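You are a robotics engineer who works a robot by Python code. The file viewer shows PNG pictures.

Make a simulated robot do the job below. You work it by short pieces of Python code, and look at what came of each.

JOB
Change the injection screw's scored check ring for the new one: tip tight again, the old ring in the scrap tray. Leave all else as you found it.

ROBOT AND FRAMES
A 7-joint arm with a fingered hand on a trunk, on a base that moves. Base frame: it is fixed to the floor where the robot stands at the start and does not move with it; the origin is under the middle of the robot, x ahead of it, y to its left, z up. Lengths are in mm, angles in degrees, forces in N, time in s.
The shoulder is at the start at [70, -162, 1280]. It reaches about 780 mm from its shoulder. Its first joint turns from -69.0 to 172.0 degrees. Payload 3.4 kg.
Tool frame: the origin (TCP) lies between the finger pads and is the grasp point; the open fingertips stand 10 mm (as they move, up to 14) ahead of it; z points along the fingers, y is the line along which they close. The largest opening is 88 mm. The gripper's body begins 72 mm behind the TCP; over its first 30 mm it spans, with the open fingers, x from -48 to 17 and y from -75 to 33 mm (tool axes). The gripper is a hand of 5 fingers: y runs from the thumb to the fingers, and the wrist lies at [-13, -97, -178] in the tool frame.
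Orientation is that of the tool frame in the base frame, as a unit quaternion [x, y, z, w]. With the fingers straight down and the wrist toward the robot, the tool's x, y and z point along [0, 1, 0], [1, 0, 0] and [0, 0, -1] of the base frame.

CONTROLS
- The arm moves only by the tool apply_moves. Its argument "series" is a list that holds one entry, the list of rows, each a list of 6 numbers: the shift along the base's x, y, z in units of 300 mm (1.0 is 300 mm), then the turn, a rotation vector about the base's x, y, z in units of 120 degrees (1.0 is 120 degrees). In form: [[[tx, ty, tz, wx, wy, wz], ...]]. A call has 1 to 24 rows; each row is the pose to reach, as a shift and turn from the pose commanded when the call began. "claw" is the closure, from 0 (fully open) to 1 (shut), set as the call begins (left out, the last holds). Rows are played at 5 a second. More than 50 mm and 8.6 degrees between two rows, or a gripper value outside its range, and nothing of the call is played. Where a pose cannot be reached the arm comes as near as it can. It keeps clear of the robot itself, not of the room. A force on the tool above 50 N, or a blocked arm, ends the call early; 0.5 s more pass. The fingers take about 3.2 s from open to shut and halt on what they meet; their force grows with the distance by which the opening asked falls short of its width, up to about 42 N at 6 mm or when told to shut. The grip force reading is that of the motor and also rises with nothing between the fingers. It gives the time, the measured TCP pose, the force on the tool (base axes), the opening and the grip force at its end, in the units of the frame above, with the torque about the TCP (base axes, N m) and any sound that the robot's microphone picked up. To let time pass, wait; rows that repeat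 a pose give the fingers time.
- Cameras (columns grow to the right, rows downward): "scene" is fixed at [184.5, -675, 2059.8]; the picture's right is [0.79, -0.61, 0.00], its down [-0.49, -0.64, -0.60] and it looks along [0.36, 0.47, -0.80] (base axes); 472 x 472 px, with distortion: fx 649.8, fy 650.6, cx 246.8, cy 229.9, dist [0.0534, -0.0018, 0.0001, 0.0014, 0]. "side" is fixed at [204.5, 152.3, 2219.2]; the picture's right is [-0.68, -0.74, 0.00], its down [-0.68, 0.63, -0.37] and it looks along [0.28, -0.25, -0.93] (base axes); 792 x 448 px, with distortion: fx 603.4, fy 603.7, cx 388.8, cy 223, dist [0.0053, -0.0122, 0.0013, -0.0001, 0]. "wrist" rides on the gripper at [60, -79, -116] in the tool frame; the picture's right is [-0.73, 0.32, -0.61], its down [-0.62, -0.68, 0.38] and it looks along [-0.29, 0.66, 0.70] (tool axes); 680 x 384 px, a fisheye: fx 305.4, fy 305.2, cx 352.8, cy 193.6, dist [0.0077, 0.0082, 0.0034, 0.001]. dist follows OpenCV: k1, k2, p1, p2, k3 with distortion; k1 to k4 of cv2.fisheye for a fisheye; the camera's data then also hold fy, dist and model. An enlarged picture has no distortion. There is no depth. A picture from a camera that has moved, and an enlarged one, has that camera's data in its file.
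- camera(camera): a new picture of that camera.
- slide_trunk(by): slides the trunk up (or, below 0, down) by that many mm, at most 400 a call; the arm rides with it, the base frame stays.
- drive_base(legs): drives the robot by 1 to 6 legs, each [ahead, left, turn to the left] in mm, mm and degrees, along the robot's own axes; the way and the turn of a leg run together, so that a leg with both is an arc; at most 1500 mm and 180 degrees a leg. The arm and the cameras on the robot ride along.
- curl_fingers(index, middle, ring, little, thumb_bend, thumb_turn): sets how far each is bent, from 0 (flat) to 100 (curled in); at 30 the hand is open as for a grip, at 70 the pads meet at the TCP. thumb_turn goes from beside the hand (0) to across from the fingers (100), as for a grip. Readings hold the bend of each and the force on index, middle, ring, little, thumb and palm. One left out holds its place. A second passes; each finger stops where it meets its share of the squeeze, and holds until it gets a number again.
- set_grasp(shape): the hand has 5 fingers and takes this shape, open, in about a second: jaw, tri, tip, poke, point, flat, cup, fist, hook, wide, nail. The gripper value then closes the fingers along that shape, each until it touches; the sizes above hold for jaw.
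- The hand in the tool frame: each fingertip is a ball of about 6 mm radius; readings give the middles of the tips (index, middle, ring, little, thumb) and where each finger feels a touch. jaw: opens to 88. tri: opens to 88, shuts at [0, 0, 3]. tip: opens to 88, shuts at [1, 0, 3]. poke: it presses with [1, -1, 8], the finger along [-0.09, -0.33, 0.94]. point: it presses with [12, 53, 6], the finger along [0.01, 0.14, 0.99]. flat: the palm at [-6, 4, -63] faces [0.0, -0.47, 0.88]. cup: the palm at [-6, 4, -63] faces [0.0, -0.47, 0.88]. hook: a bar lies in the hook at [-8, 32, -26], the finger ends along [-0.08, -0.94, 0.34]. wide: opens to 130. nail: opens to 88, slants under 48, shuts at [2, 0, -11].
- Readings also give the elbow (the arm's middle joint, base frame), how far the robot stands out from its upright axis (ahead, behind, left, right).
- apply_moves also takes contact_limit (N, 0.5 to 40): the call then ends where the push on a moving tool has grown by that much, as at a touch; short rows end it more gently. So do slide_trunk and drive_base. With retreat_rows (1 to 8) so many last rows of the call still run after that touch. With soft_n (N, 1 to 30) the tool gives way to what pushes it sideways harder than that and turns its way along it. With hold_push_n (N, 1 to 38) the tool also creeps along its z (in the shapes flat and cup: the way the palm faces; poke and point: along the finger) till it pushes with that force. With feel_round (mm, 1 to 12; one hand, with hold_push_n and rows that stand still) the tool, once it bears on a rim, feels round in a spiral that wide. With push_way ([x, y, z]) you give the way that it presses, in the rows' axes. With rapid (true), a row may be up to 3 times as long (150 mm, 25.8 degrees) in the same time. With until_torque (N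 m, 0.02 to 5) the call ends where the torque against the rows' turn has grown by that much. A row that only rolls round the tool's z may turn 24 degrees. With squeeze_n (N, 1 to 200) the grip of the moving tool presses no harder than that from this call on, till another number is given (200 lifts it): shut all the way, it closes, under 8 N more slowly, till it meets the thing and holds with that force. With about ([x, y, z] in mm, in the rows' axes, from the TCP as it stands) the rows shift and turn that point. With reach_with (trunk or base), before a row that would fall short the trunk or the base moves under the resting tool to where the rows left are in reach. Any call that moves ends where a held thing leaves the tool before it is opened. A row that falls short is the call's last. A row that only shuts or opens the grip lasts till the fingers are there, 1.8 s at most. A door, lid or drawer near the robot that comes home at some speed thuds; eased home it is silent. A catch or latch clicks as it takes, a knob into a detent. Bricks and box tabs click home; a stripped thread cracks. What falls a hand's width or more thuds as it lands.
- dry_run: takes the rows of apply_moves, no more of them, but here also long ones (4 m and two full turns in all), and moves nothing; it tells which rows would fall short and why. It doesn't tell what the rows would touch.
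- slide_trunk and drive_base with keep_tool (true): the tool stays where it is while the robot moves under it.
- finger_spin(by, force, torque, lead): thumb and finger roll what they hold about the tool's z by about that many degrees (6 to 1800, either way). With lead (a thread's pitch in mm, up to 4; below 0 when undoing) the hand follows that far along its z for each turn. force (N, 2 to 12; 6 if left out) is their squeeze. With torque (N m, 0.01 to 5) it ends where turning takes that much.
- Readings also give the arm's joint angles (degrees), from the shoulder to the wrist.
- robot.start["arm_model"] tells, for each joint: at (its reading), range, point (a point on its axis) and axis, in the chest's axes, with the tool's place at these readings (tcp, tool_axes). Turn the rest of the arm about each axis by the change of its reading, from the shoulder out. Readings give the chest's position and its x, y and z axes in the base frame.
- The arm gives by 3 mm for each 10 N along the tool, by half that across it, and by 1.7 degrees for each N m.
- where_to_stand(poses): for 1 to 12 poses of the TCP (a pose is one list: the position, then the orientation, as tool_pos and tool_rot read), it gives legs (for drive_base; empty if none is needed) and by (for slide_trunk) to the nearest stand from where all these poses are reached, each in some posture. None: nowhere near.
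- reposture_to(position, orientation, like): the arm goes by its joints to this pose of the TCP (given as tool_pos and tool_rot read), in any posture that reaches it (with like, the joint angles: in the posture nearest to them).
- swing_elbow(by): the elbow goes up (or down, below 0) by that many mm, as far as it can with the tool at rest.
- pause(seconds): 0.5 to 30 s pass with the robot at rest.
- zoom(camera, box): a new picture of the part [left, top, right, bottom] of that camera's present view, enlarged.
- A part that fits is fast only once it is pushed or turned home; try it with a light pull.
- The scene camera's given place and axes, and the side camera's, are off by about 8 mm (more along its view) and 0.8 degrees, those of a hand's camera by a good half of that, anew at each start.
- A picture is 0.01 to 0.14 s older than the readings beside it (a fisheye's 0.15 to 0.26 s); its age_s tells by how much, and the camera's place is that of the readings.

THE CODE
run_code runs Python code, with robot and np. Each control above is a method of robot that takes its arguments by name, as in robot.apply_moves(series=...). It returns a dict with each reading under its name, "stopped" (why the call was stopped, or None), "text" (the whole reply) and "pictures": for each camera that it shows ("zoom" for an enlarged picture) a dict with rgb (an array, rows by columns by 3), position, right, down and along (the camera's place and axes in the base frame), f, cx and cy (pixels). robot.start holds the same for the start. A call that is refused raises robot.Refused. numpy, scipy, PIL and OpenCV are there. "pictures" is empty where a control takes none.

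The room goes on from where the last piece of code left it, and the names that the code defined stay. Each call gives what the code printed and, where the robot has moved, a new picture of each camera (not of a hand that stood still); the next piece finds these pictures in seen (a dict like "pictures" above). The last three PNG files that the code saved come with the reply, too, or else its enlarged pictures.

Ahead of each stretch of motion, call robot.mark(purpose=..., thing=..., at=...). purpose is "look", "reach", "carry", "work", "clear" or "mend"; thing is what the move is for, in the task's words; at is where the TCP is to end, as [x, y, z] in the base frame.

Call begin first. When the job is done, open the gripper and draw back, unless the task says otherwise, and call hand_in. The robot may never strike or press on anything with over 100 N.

Request:
begin()

```text
The code runs in /workdir/runs/start0.
time_s: 0.0
tool_pos: [364.5, -408.5, 1203.6]
tool_rot: [0.707, 0.707, 0.001, 0.0]
wrist_force: [0.1, 0.7, 1.0]
wrist_torque: [-0.01, -0.01, 0.01]
grip_width: 87.9
grip_force: 0.1
shape: jaw
bend: [30.0, 30.0, 30.0, 30.0, 30.0, 97.0]
finger forces: [0.0, 0.0, 0.0, 0.0, 0.0, 0.1]
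fingertips: [[4.9, 48.4, 2.0], [-9.0, 50.1, 3.0], [-23.5, 50.4, 0.1], [-35.4, 47.2, -16.1], [0.7, -49.6, 1.0]]
joint angles: [-61.3, 78.2, 88.7, 119.3, 86.8, -80.9, 17.7]
elbow: [40.9, -472.2, 1263.3]
trunk travel left (down, up): [-767.0, 173.0]
robot x, y, heading: [2.1, 1.4, 0.1]
stands out: [429.0, 261.0, 261.0, 531.0]
chest position: [-1.5, -3.2, 1279.7]
chest axes: [[1.0, 0.0, 0.0002], [0.0, 1.0, 0.0025], [-0.0002, -0.0025, 1.0]]
at 0 s; pictures: scene, wrist, side
```

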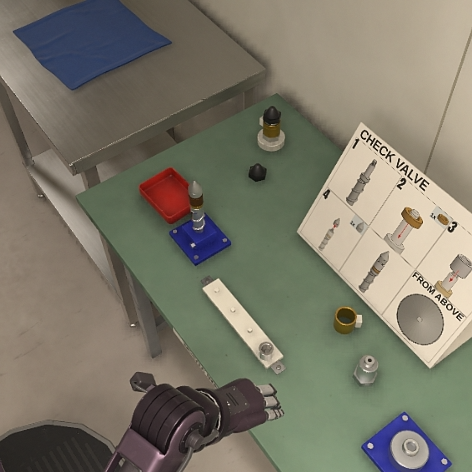

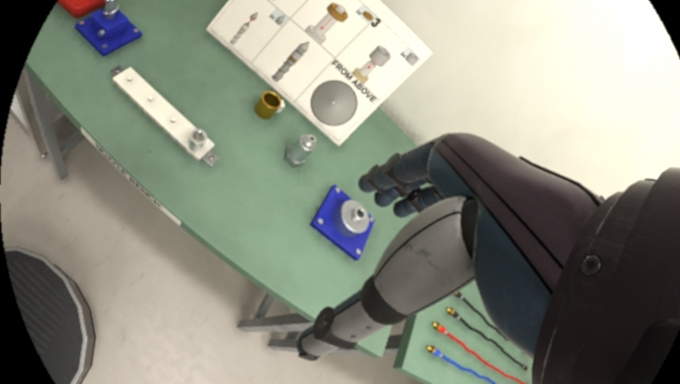

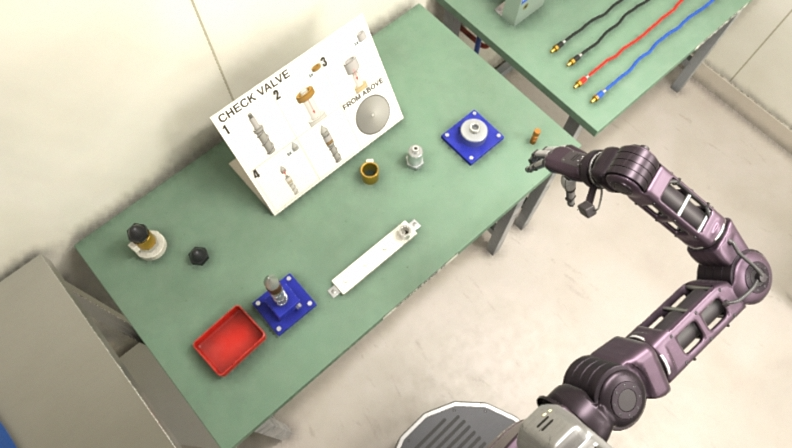

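```python
print(robot.start.keys())
print(robot.start["arm_model"])
from PIL import Image
def z(cam, box, name):
    r = robot.zoom(camera=cam, box=box)
    p = r['pictures']['zoom']
    Image.fromarray(p['rgb']).save(name)
    return p
p=z('scene',[290,115,472,375],'a.png'); print({k:v for k,v in p.items() if k!='rgb'}, p['rgb'].shape)
p=z('side',[205,10,415,220],'b.png')
p=z('scene',[150,165,250,265],'c.png')
```

```text
dict_keys(['stopped', 'text', 'time_s', 'tool_pos', 'tool_rot', 'wrist_force', 'wrist_torque', 'grip_width', 'grip_force', 'shape', 'bend', 'finger forces', 'fingertips', 'joint angles', 'elbow', 'trunk travel left (down, up)', 'robot x, y, heading', 'stands out', 'chest position', 'chest axes', 'pictures', 'arm_model'])
{'at': [-61.33, 78.24, 88.7, 119.31, 86.8, -80.93, 17.72], 'range': [[-66.0, 170.0], [-23.0, 147.0], [-147.0, 147.0], [2.0, 144.0], [-164.0, 164.0], [-81.0, 81.0], [-172.0, 172.0]], 'point': [[70.2, -91.9, 0.2], [70.2, -158.5, 0.4], [53.7, -249.2, -8.5], [39.8, -466.8, -16.2], [118.1, -468.7, 24.3], [268.3, -415.0, 102.3], [301.4, -415.1, 58.4]], 'axis': [[0.0, -1.0, 0.0025], [-0.4797, 0.0022, 0.8774], [-0.1789, -0.9792, -0.0954], [-0.46, -0.0024, 0.8879], [0.8459, 0.3026, 0.4391], [0.2437, -0.9518, 0.1865], [0.6017, -0.0024, -0.7987]], 'slides': [False, False, False, False, False, False, False], 'tcp': [365.2, -402.9, -75.6], 'tool_axes': [[-0.0006, 1.0, -0.0035], [1.0, 0.0006, -0.0001], [-0.0001, -0.0035, -1.0]]}
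{'position': array([ 184.5, -675. , 2059.8]), 'right': array([ 0.7916, -0.611 ,  0.    ]), 'down': array([-0.4908, -0.636 , -0.5955]), 'along': array([ 0.3639,  0.4714, -0.8033]), 'f': 1184.1, 'cx': 23.7, 'cy': 208.6, 'age_s': 0.129} (472, 472, 3)
at 0 s; pictures: a.png, b.png, c.png
```

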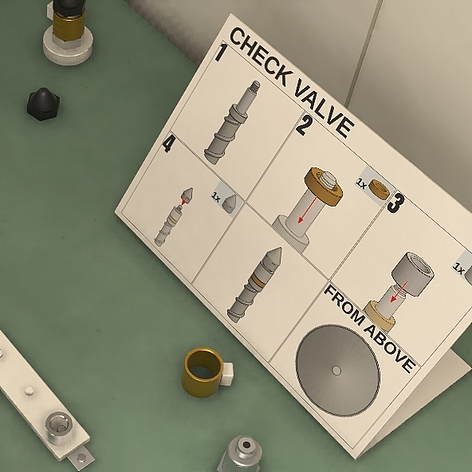

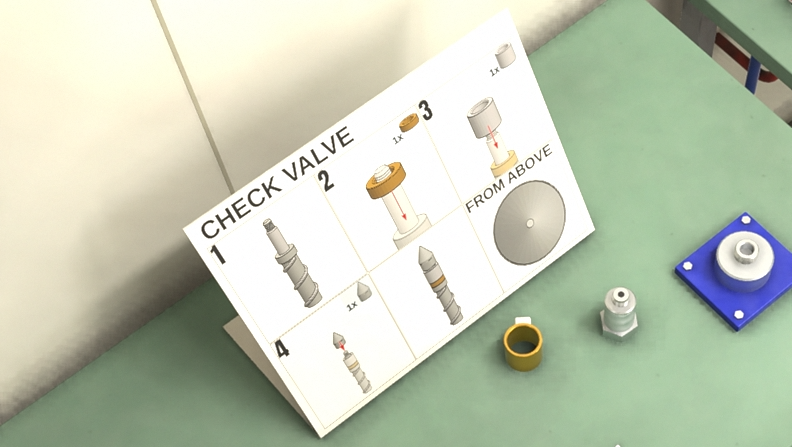

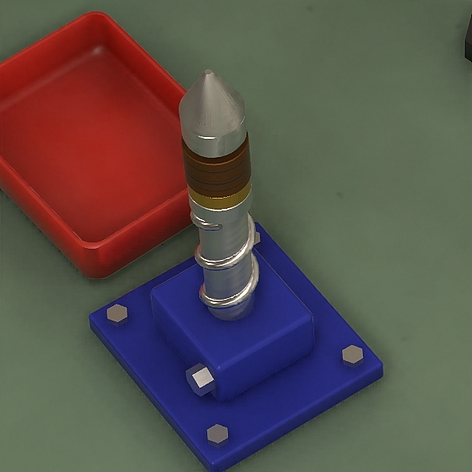

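```python
p=z('scene',[190,270,300,380],'a.png')
p=z('side',[315,205,435,305],'b.png')
p=z('side',[235,255,335,345],'c.png')
```

```text
at 0 s; pictures: a.png, b.png, c.png
```

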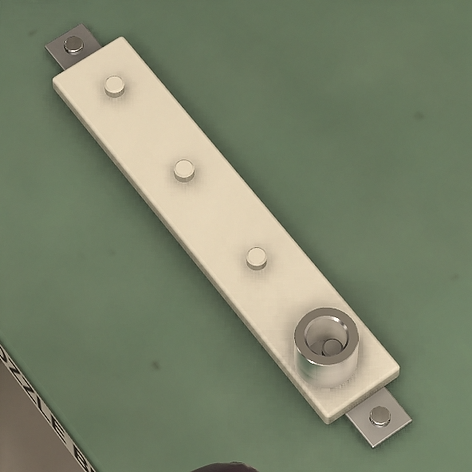

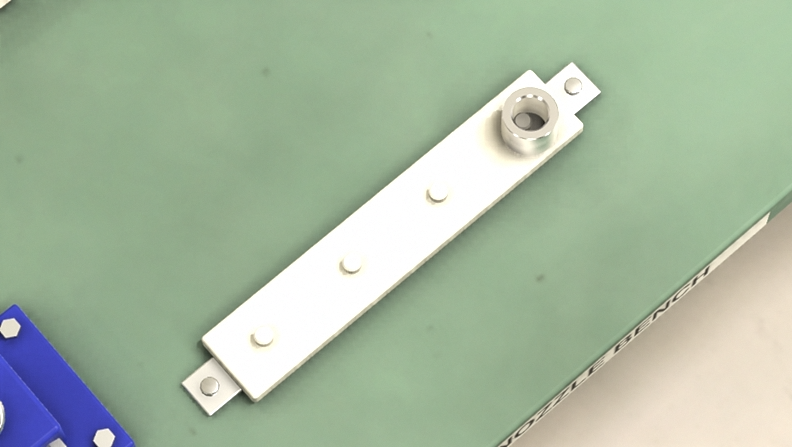

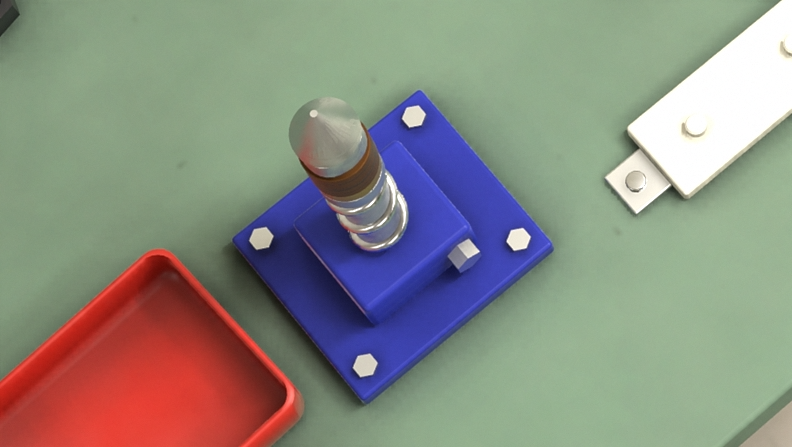

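```python
p=z('scene',[300,185,400,285],'a.png')
p=z('scene',[372,180,472,300],'b.png')
p=z('side',[250,110,370,200],'c.png')
```

```text
at 0 s; pictures: a.png, b.png, c.png
```

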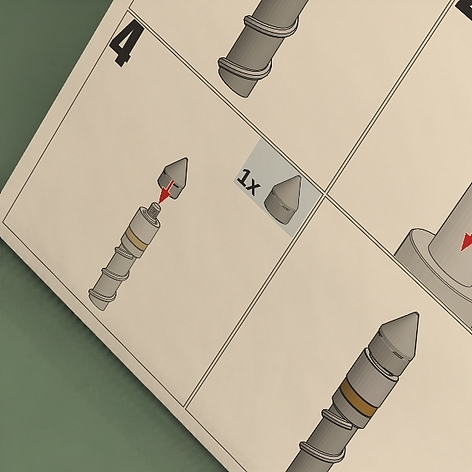

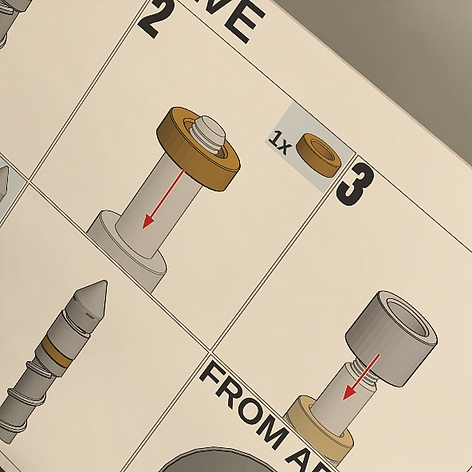

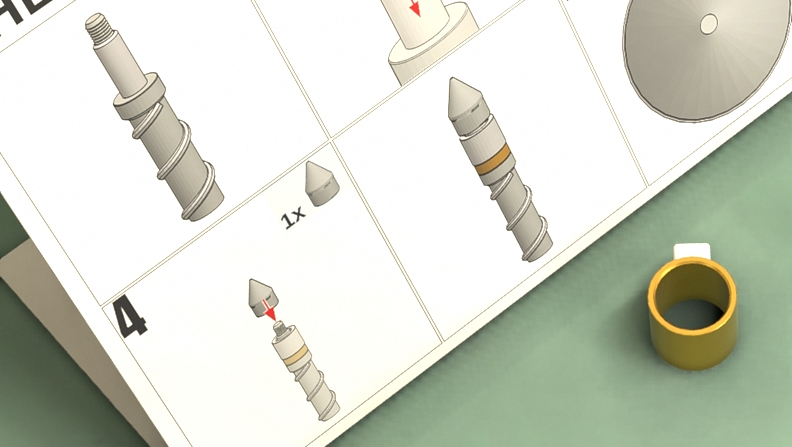

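```python
p=z('scene',[172,175,222,225],'a.png')
p=z('side',[243,105,273,135],'b.png')
p=z('scene',[355,150,390,185],'c.png')
```

```text
at 0 s; pictures: a.png, b.png, c.png
```

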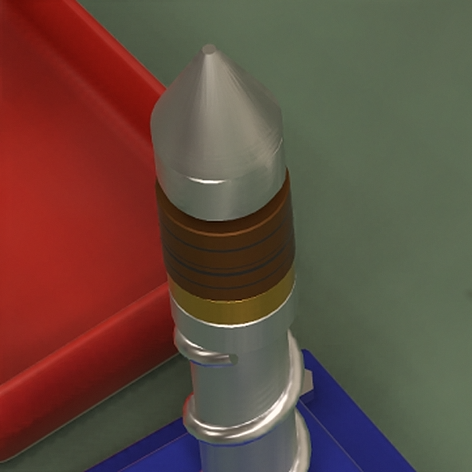

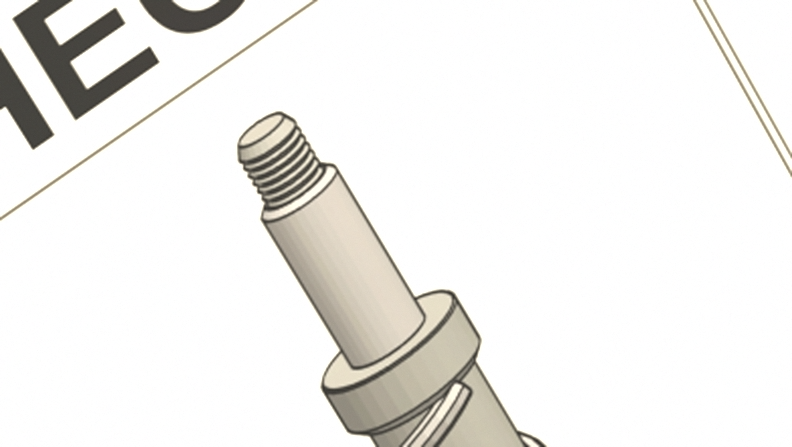

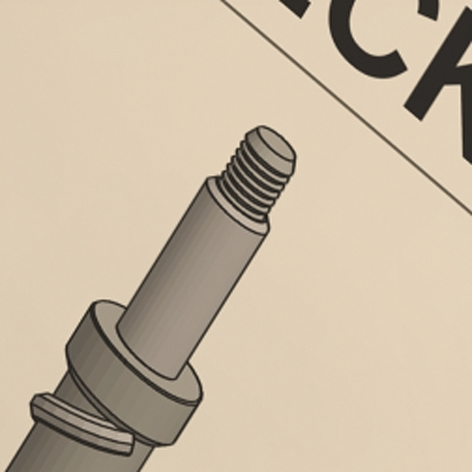

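```python
p=z('scene',[225,95,315,195],'a.png')
p=z('scene',[320,295,460,472],'b.png')
p=z('side',[330,190,520,370],'c.png')
```

```text
at 0 s; pictures: a.png, b.png, c.png
```

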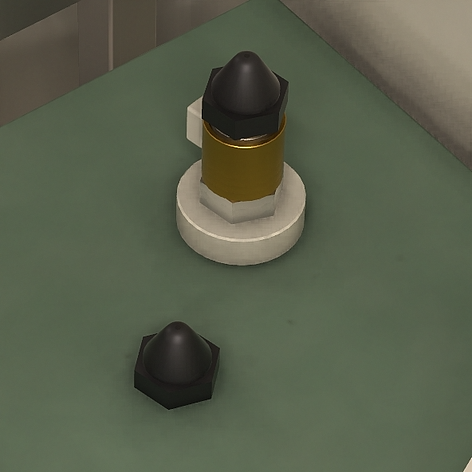

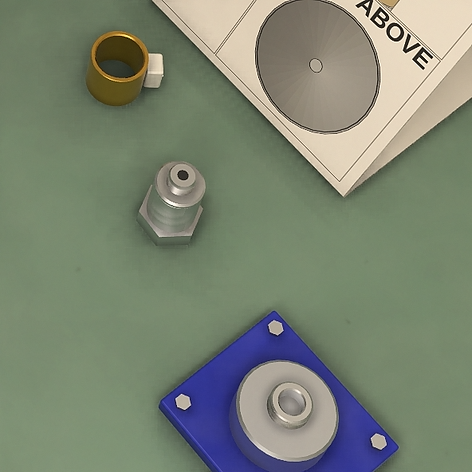

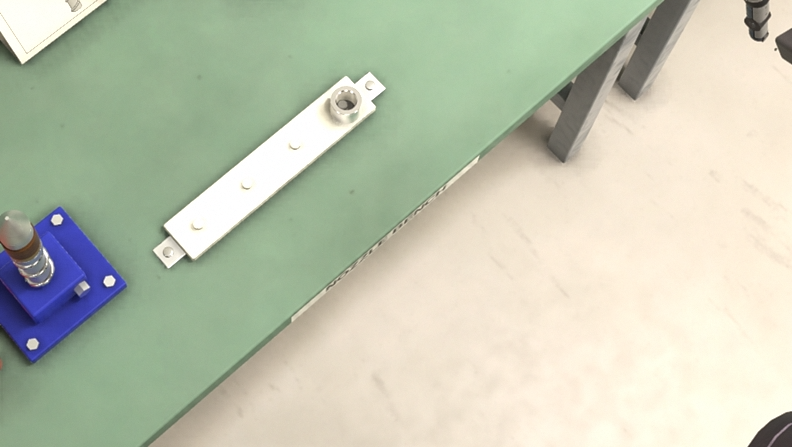

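```python
import cv2
from scipy.spatial.transform import Rotation as Rot
from scipy.optimize import least_squares
Z={}
def zz(key,cam,box,save=True):
    r = robot.zoom(camera=cam, box=box)
    p = r['pictures']['zoom']; p['cam']=cam
    Z[key]=p
    if save: Image.fromarray(p['rgb']).save(key+'.png')
    return p
zz('s_screw','scene',[150,165,250,265],False)
zz('s_rack','scene',[190,270,300,380],False)
zz('d_rack','side',[315,205,435,305],False)
zz('d_screw','side',[235,255,335,345],False)
zz('s_far','scene',[225,95,315,195],False)
zz('s_noz','scene',[320,295,460,472],False)
zz('d_card','side',[205,10,415,220],False)
def ray(p,u,v):
    d=p['along']+p['right']*(u-p['cx'])/p['f']+p['down']*(v-p['cy'])/p['f']
    return np.array(p['position']),d/np.linalg.norm(d)
def tri(*rays):
    A=np.zeros((3,3));b=np.zeros(3)
    for o,d in rays:
        M=np.eye(3)-np.outer(d,d);A+=M;b+=M@o
    x=np.linalg.solve(A,b)
    return x,[round(float(np.linalg.norm(np.cross(x-o,d))),1) for o,d in rays]
pts={
'apex':[('s_screw',208.5,71.5),('d_screw',313.5,114)],
'b1':[('s_screw',117,313),('d_screw',365,365)],
'b2':[('s_screw',217.5,433.5),('d_screw',518,239)],
'b3':[('s_screw',352.5,354),('d_screw',413.5,116)],
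'p1':[('s_rack',114,84),('d_rack',262.5,336)],
'p2':[('s_rack',183.5,168),('d_rack',351,264)],
'p3':[('s_rack',256.5,256),('d_rack',438,192.5)],
'r1':[('s_rack',73.5,43),('d_rack',209.5,385)],
'r2':[('s_rack',380,414),('d_rack',573,85.5)],
'ring':[('s_rack',326.5,335.5),('d_rack',530.5,113.5)],
'noz':[('s_noz',183,175),('d_card',621.5,295)],
'c1':[('s_noz',275.5,327.5),('d_card',688,266)],
'c2':[('s_noz',182.5,401.5),('d_card',738.5,314)],
'c3':[('s_noz',378,441),('d_card',746,219)],
}
for k,v in pts.items():
    x,e=tri(*[ray(Z[a],u,w) for a,u,w in v]); print(k,x.round(1),e)
print({k:v for k,v in robot.start['pictures']['wrist'].items() if k!='rgb'})
zz('s_hand','scene',[215,360,305,450])
zz('d_hand','side',[505,135,625,215])
zz('w_a','wrist',[60,0,240,180])
```

```text
apex [ 635.3   91.7 1038.7] [3.6, 3.6]
b1 [596.7 139.2 840.5] [4.5, 4.5]
b2 [594.2  48.9 842.4] [4.5, 4.5]
b3 [673.8  47.1 842.2] [4.0, 4.0]
p1 [580.  -48.6 842.8] [4.7, 4.7]
p2 [ 578.1 -109.6  843.8] [5.0, 5.0]
p3 [ 576.3 -171.   845.1] [5.1, 5.1]
r1 [580.9 -11.5 834.3] [4.7, 4.7]
r2 [ 573.7 -269.5  838.5] [4.9, 4.9]
ring [ 569.9 -232.9  866.8] [4.8, 4.8]
noz [ 697.5 -388.7  909.8] [4.4, 4.4]
c1 [ 692.6 -499.2  853.7] [4.4, 4.4]
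c2 [ 604.2 -497.   854.1] [4.1, 4.1]
c3 [ 690.1 -597.7  855.8] [3.8, 3.8]
{'position': array([ 285.8, -349.6, 1319.1]), 'right': array([ 0.3234, -0.7259,  0.607 ]), 'down': array([-0.6808, -0.6241, -0.3836]), 'along': array([ 0.6572, -0.2893, -0.696 ]), 'f': 305.4, 'cx': 352.8, 'cy': 193.6, 'fy': 305.2, 'dist': array([0.0077, 0.0082, 0.0034, 0.001 ]), 'model': 'fisheye', 'age_s': 0.185}
at 0 s; pictures: s_hand.png, d_hand.png, w_a.png
```

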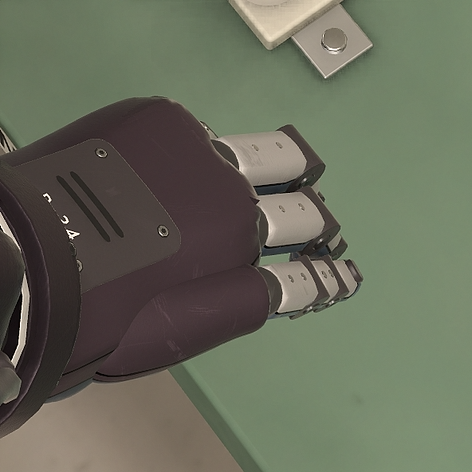

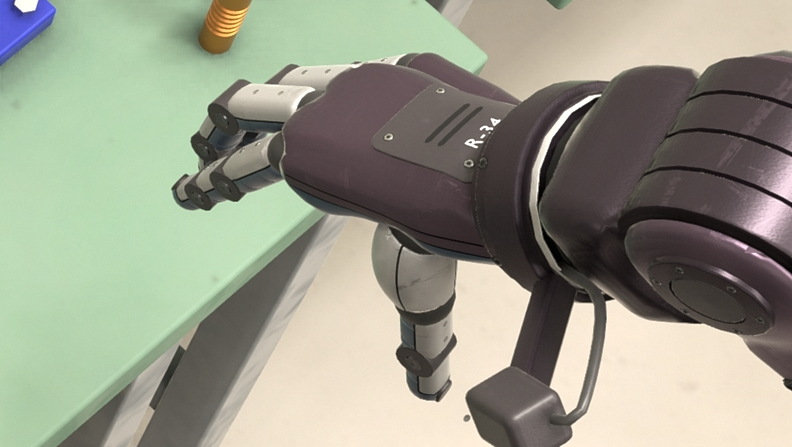

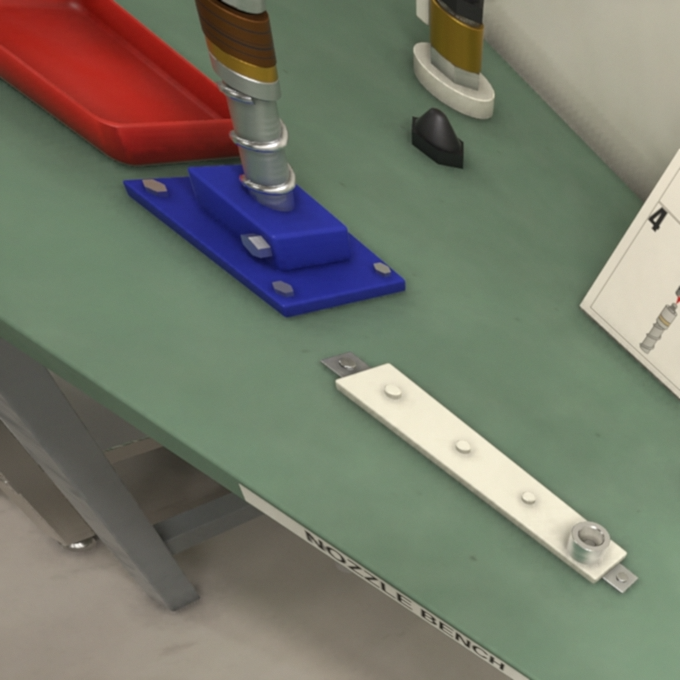

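```python
zz('w_b','wrist',[100,55,230,185])
zz('w_c','wrist',[260,125,400,265])
zz('w_d','wrist',[70,0,150,80])
for k in ['w_a','w_b','w_c','w_d']: print({a:b for a,b in Z[k].items() if a!='rgb'})
```

```text
{'position': array([ 285.8, -349.6, 1319.1]), 'right': array([ 0.3234, -0.7259,  0.607 ]), 'down': array([-0.6808, -0.6241, -0.3836]), 'along': array([ 0.6572, -0.2893, -0.696 ]), 'f': 517.7, 'cx': 880.2, 'cy': 643.1, 'age_s': 0.185, 'cam': 'wrist'}
{'position': array([ 285.8, -349.6, 1319.1]), 'right': array([ 0.3234, -0.7259,  0.607 ]), 'down': array([-0.6808, -0.6241, -0.3836]), 'along': array([ 0.6572, -0.2893, -0.696 ]), 'f': 906.5, 'cx': 1064.6, 'cy': 645.6, 'age_s': 0.185, 'cam': 'wrist'}
{'position': array([ 285.8, -349.6, 1319.1]), 'right': array([ 0.3234, -0.7259,  0.607 ]), 'down': array([-0.6808, -0.6241, -0.3836]), 'along': array([ 0.6572, -0.2893, -0.696 ]), 'f': 1411.9, 'cx': 453.1, 'cy': 332.9, 'age_s': 0.185, 'cam': 'wrist'}
{'position': array([ 285.8, -349.6, 1319.1]), 'right': array([ 0.3234, -0.7259,  0.607 ]), 'down': array([-0.6808, -0.6241, -0.3836]), 'along': array([ 0.6572, -0.2893, -0.696 ]), 'f': 888.5, 'cx': 1409.5, 'cy': 1027.0, 'age_s': 0.185, 'cam': 'wrist'}
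at 0 s; pictures: w_b.png, w_c.png, w_d.png
```

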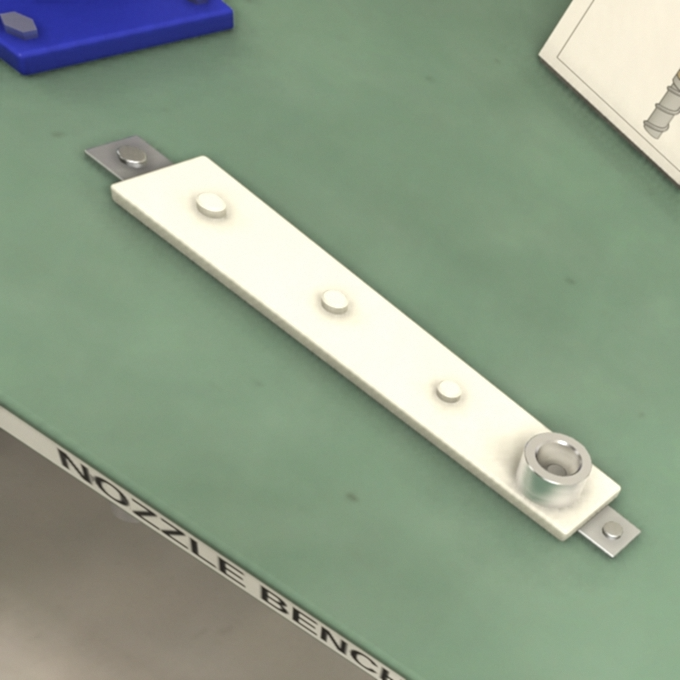

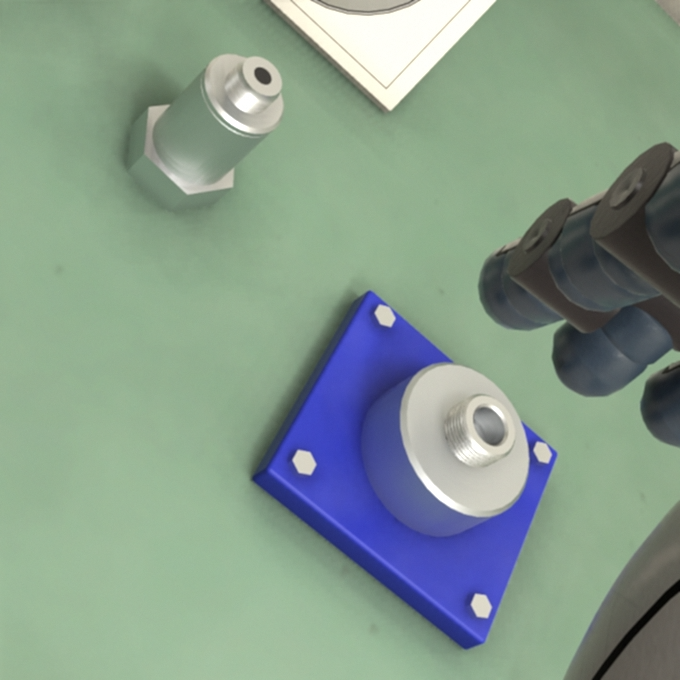

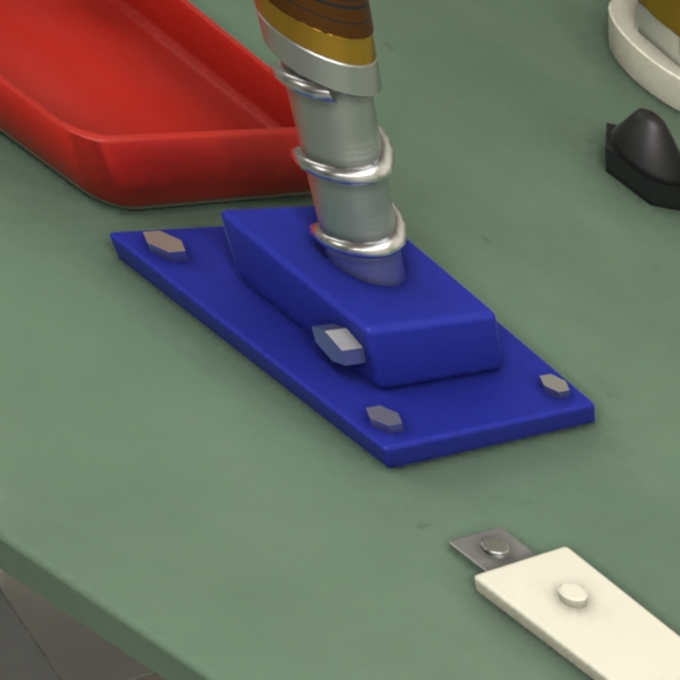

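```python
pts['b1'].append(('w_d',164,241)); pts['b2'].append(('w_d',384,415.5)); pts['b3'].append(('w_d',554,383))
pts['p1'].append(('w_b',211,202)); pts['p2'].append(('w_b',335,299)); pts['p3'].append(('w_b',449.5,389.5))
pts['r1'].append(('w_b',131.5,153)); pts['r2'].append(('w_b',613,529)); pts['ring'].append(('w_b',557.5,459))
pts['noz'].append(('w_c',262.5,75.5)); pts['c1'].append(('w_c',385.5,315)); pts['c2'].append(('w_c',304.5,462)); pts['c3'].append(('w_c',542.5,452.5))
CI={'scene':0,'side':1,'wrist':2}
C=np.zeros((3,6))
def campose(p,C_=None):
    c=(C if C_ is None else C_)[CI[p['cam']]]
    R=np.array([p['right'],p['down'],p['along']]).T
    return np.array(p['position'])+R@c[:3], R@Rot.from_rotvec(np.radians(c[3:])).as_matrix()
def proj(p,X,C_=None):
    o,R=campose(p,C_); q=(np.asarray(X,float)-o)@R
    return np.stack([p['cx']+p['f']*q[...,0]/q[...,2],p['cy']+p['f']*q[...,1]/q[...,2]],-1)
def ray(p,u,v):
    o,R=campose(p); d=R@np.array([(u-p['cx'])/p['f'],(v-p['cy'])/p['f'],1]); return o,d/np.linalg.norm(d)
def onz(p,u,v,zv):
    o,d=ray(p,u,v); return o+d*(zv-o[2])/d[2]
known=[]  # (key,u,v,X,sigma px)
levels=[['b1','b2','b3'],['c1','c2','c3'],['p1','p2','p3'],['r1','r2']]
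priors=[] # (name,axis,val,sigma)
def BA(verbose=True):
    global C,P
    names=list(pts)
    x0=np.concatenate([C.ravel()]+[tri(*[ray(Z[a],u,w) for a,u,w in pts[k]])[0] for k in names])
    def res(x):
        c=x[:18].reshape(3,6); X=dict(zip(names,x[18:].reshape(-1,3)))
        r=[c[0]/[5,5,8,.5,.5,.5],c[1]/[5,5,8,.5,.5,.5],c[2]/[3,3,4,.3,.3,.3]]
        for k in names:
            for a,u,w in pts[k]: r.append((proj(Z[a],X[k],c)-[u,w])/Z[a].get('sig',1.0))
        for a,u,w,Xk,s in known: r.append((proj(Z[a],Xk,c)-[u,w])/s)
        for L in levels:
            zs=np.array([X[k][2] for k in L]); r.append((zs-zs.mean())/0.2)
        r.append((X['apex'][:2]-(X['b1'][:2]+X['b3'][:2])/2)/0.5)
        for n,ax,val,s in priors: r.append([(X[n][ax]-val)/s])
        return np.concatenate(r)
    s=least_squares(res,x0)
    C=s.x[:18].reshape(3,6); P=dict(zip(names,s.x[18:].reshape(-1,3)))
    cov=np.linalg.inv(s.jac.T@s.jac); sd=np.sqrt(np.diag(cov))
    if verbose:
        print('cost',s.cost,'n',len(s.fun)); print(C.round(2)); print(sd[:18].reshape(3,6).round(2))
        for i,k in enumerate(names): print(k,P[k].round(1),sd[18+3*i:21+3*i].round(1),[(a,(proj(Z[a],P[k])-[u,w]).round(1).tolist()) for a,u,w in pts[k]])
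BA()
def TR(r): return np.array(r['tool_pos']),Rot.from_quat(r['tool_rot']).as_matrix()
t,R=TR(robot.start)
tips=np.array(robot.start['fingertips'])@R.T+t
zz('w_th','wrist',[270,284,370,384],False)
zz('w_fi','wrist',[345,140,445,240],False)
def overlay(key,Xs,rad=None,name=None,col=(255,0,0)):
    p=Z[key]; im=p['rgb'].copy()
    for X in Xs:
        uv=proj(p,X); o,Rc=campose(p)
        cv2.circle(im,tuple(int(round(a)) for a in uv),2,col,-1)
        if rad:
            d=(X-o)/np.linalg.norm(X-o); a=np.cross(d,[0.1,0.2,1]); a/=np.linalg.norm(a); b=np.cross(d,a)
            th=np.linspace(0,2*np.pi,40)[:,None]
            cv2.polylines(im,[np.round(proj(p,X+rad*(np.cos(th)*a+np.sin(th)*b))*16).astype(np.int32)],True,col,1,cv2.LINE_AA,4)
    Image.fromarray(im).save(name or key+'_o.png')
overlay('w_th',tips,6);overlay('w_fi',tips,6);overlay('d_hand',tips,6)
```

```text
cost 7.583506546258183 n 113
[[ -0.64  -0.02 -12.73   0.1   -0.17  -0.22]
 [  2.22  -1.54   8.31   0.42   0.13  -0.3 ]
 [ -1.53  -1.44   0.49  -0.06   0.14   0.09]]
[[3.78 3.99 5.32 0.19 0.18 0.2 ]
 [3.96 3.73 6.19 0.15 0.16 0.22]
 [2.66 2.69 3.53 0.23 0.19 0.19]]
apex [ 625.9   81.4 1062.6] [4.3 4.  4.8] [('s_screw', [-0.0, -0.1]), ('d_screw', [0.3, 0.1])]
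b1 [587.5 126.1 870.1] [4.3 4.2 6. ] [('s_screw', [0.0, -0.2]), ('d_screw', [-0.1, 0.1]), ('w_d', [0.0, 0.2])]
b2 [586.   38.  870.1] [4.2 3.8 6. ] [('s_screw', [0.1, -0.2]), ('d_screw', [0.1, 0.4]), ('w_d', [0.2, 0.1])]
b3 [664.   36.6 870.1] [4.5 3.9 6. ] [('s_screw', [0.0, -0.0]), ('d_screw', [0.2, 0.4]), ('w_d', [0.5, -0.5])]
p1 [573.3 -57.6 868.8] [4.  3.5 5.8] [('s_rack', [0.2, -0.1]), ('d_rack', [-0.0, -0.4]), ('w_b', [-0.4, 0.2])]
p2 [ 572.2 -117.6  868.8] [4.  3.4 5.8] [('s_rack', [0.1, 0.1]), ('d_rack', [-0.2, -1.0]), ('w_b', [-0.8, 0.3])]
p3 [ 571.  -177.9  868.8] [3.9 3.2 5.8] [('s_rack', [-0.1, 0.4]), ('d_rack', [-0.3, -0.8]), ('w_b', [-0.5, -0.0])]
r1 [573.6 -21.1 860.9] [4.1 3.7 5.9] [('s_rack', [0.0, 0.0]), ('d_rack', [-0.0, 0.3]), ('w_b', [0.2, 0.0])]
r2 [ 569.1 -275.1  860.8] [3.9 3.1 5.9] [('s_rack', [-0.1, 0.3]), ('d_rack', [0.1, -0.1]), ('w_b', [0.0, -0.4])]
ring [ 565.1 -238.6  888.4] [3.8 3.1 5.7] [('s_rack', [-0.4, 0.4]), ('d_rack', [-0.3, 0.4]), ('w_b', [0.8, -0.4])]
noz [ 693.  -391.9  929.2] [4.4 3.4 5.6] [('s_noz', [-0.3, -0.2]), ('d_card', [-0.4, -0.3]), ('w_c', [0.1, 0.2])]
c1 [ 689.  -501.8  873.5] [4.5 3.7 6. ] [('s_noz', [-0.0, -0.3]), ('d_card', [-0.1, -0.2]), ('w_c', [-0.0, 0.3])]
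c2 [ 601.  -500.1  873.5] [4.  3.6 6. ] [('s_noz', [0.5, -0.3]), ('d_card', [0.6, 0.5]), ('w_c', [-0.1, -0.0])]
c3 [ 687.1 -599.8  873.5] [4.5 4.1 6. ] [('s_noz', [0.2, 0.1]), ('d_card', [0.4, 0.8]), ('w_c', [0.1, -0.2])]
at 0 s; pictures: w_th_o.png, w_fi_o.png, d_hand_o.png
```

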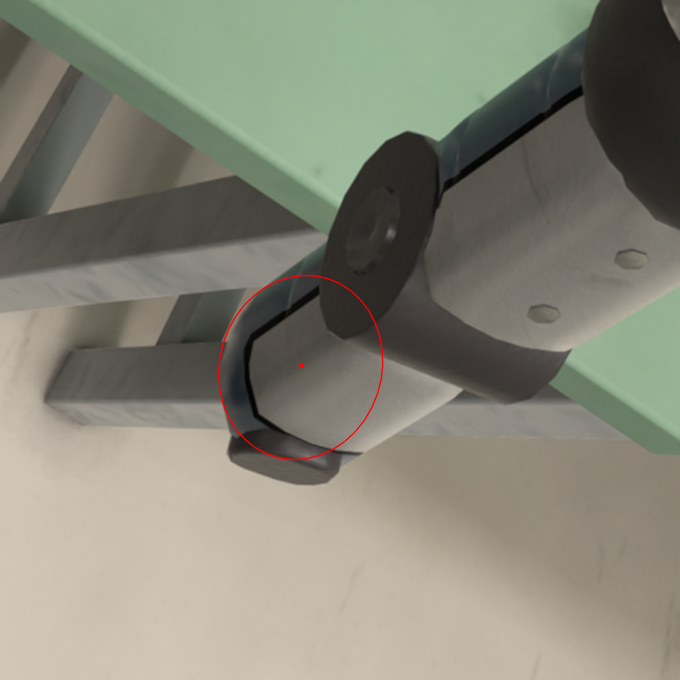

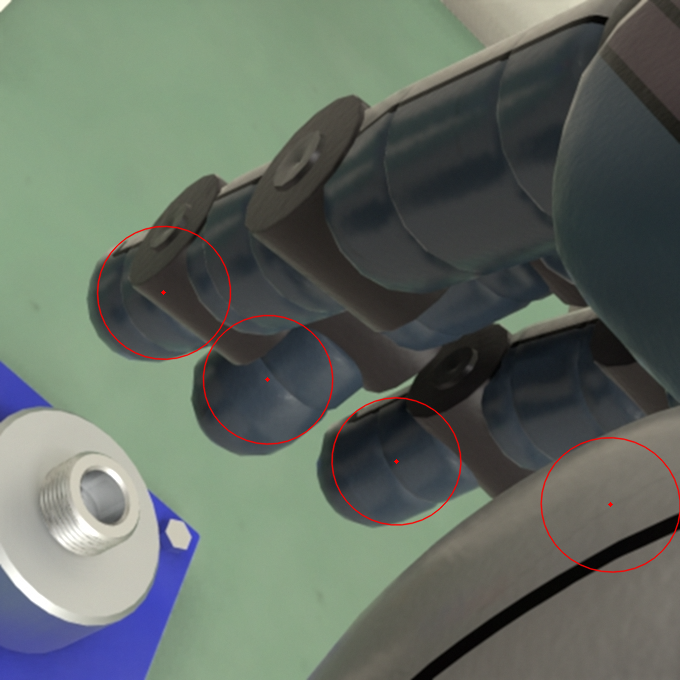

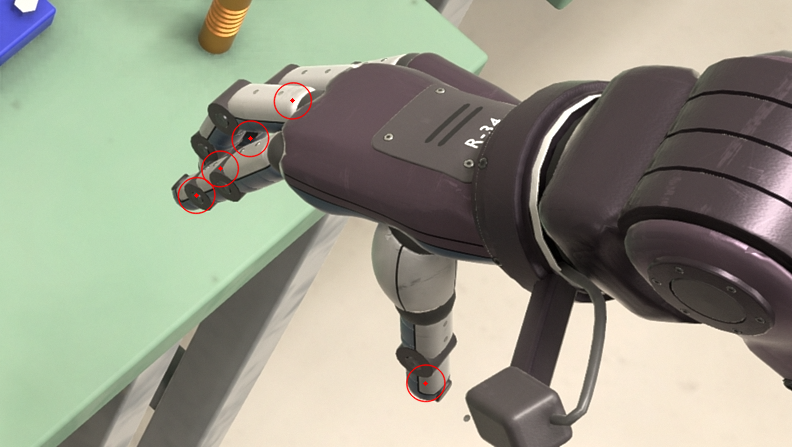

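```python
known+= [('w_fi',155,295,tips[0],6),('w_fi',258,389,tips[1],6),('w_fi',383,463,tips[2],6),('w_th',302,368,tips[4],10),('d_hand',190,193,tips[0],4),('d_hand',427,383,tips[4],4)]
BA(False); print(C.round(2)); print({k:v.round(1).tolist() for k,v in P.items()})
zz('s_tip','scene',[172,175,222,225],False)
zz('d_tip','side',[252,268,302,318],False)
zz('s_ring','scene',[243,328,289,374],False)
def circles(key,L,name=None,scale=2):
    p=Z[key]; im=cv2.resize(p['rgb'],None,fx=scale,fy=scale,interpolation=cv2.INTER_CUBIC)
    th=np.linspace(0,2*np.pi,90)
    for i,(c,r) in enumerate(L):
        X=np.array(c)+r*np.stack([np.cos(th),np.sin(th),0*th],1)
        uv=(proj(p,X)+0.5)*scale-0.5
        cv2.polylines(im,[np.round(uv*16).astype(np.int32)],True,[(255,0,0),(0,255,255),(255,0,255),(0,255,0)][i%4],1,cv2.LINE_AA,4)
    Image.fromarray(im).save(name or key+'_o.png')
A=P['apex']; ez=np.array([0,0,1.])
L=[(A,1.5),(A-28*ez,14),(A-42*ez,14),(A-46*ez,15),(A-68*ez,15),(A-76*ez,15)]
circles('s_tip',L);circles('d_tip',L)
G=P['ring']
circles('s_ring',[(G,15),(G,9),(G-22*ez,15)])
```

```text
[[ -1.46   0.29 -10.9    0.13  -0.13  -0.14]
 [  2.83  -1.38  10.39   0.46   0.15  -0.19]
 [ -0.96  -2.14  -0.7   -0.12   0.18   0.16]]
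{'apex': [625.4, 79.7, 1064.8], 'b1': [587.2, 124.3, 873.1], 'b2': [585.5, 36.6, 873.1], 'b3': [663.3, 35.0, 873.0], 'p1': [572.7, -58.7, 871.7], 'p2': [571.5, -118.5, 871.7], 'p3': [570.2, -178.6, 871.7], 'r1': [573.1, -22.4, 863.9], 'r2': [568.2, -275.5, 863.8], 'ring': [564.3, -239.1, 891.3], 'noz': [691.3, -392.1, 932.1], 'c1': [687.1, -501.5, 876.6], 'c2': [599.5, -499.7, 876.6], 'c3': [685.1, -599.2, 876.6]}
at 0 s; pictures: s_tip_o.png, d_tip_o.png, s_ring_o.png
```

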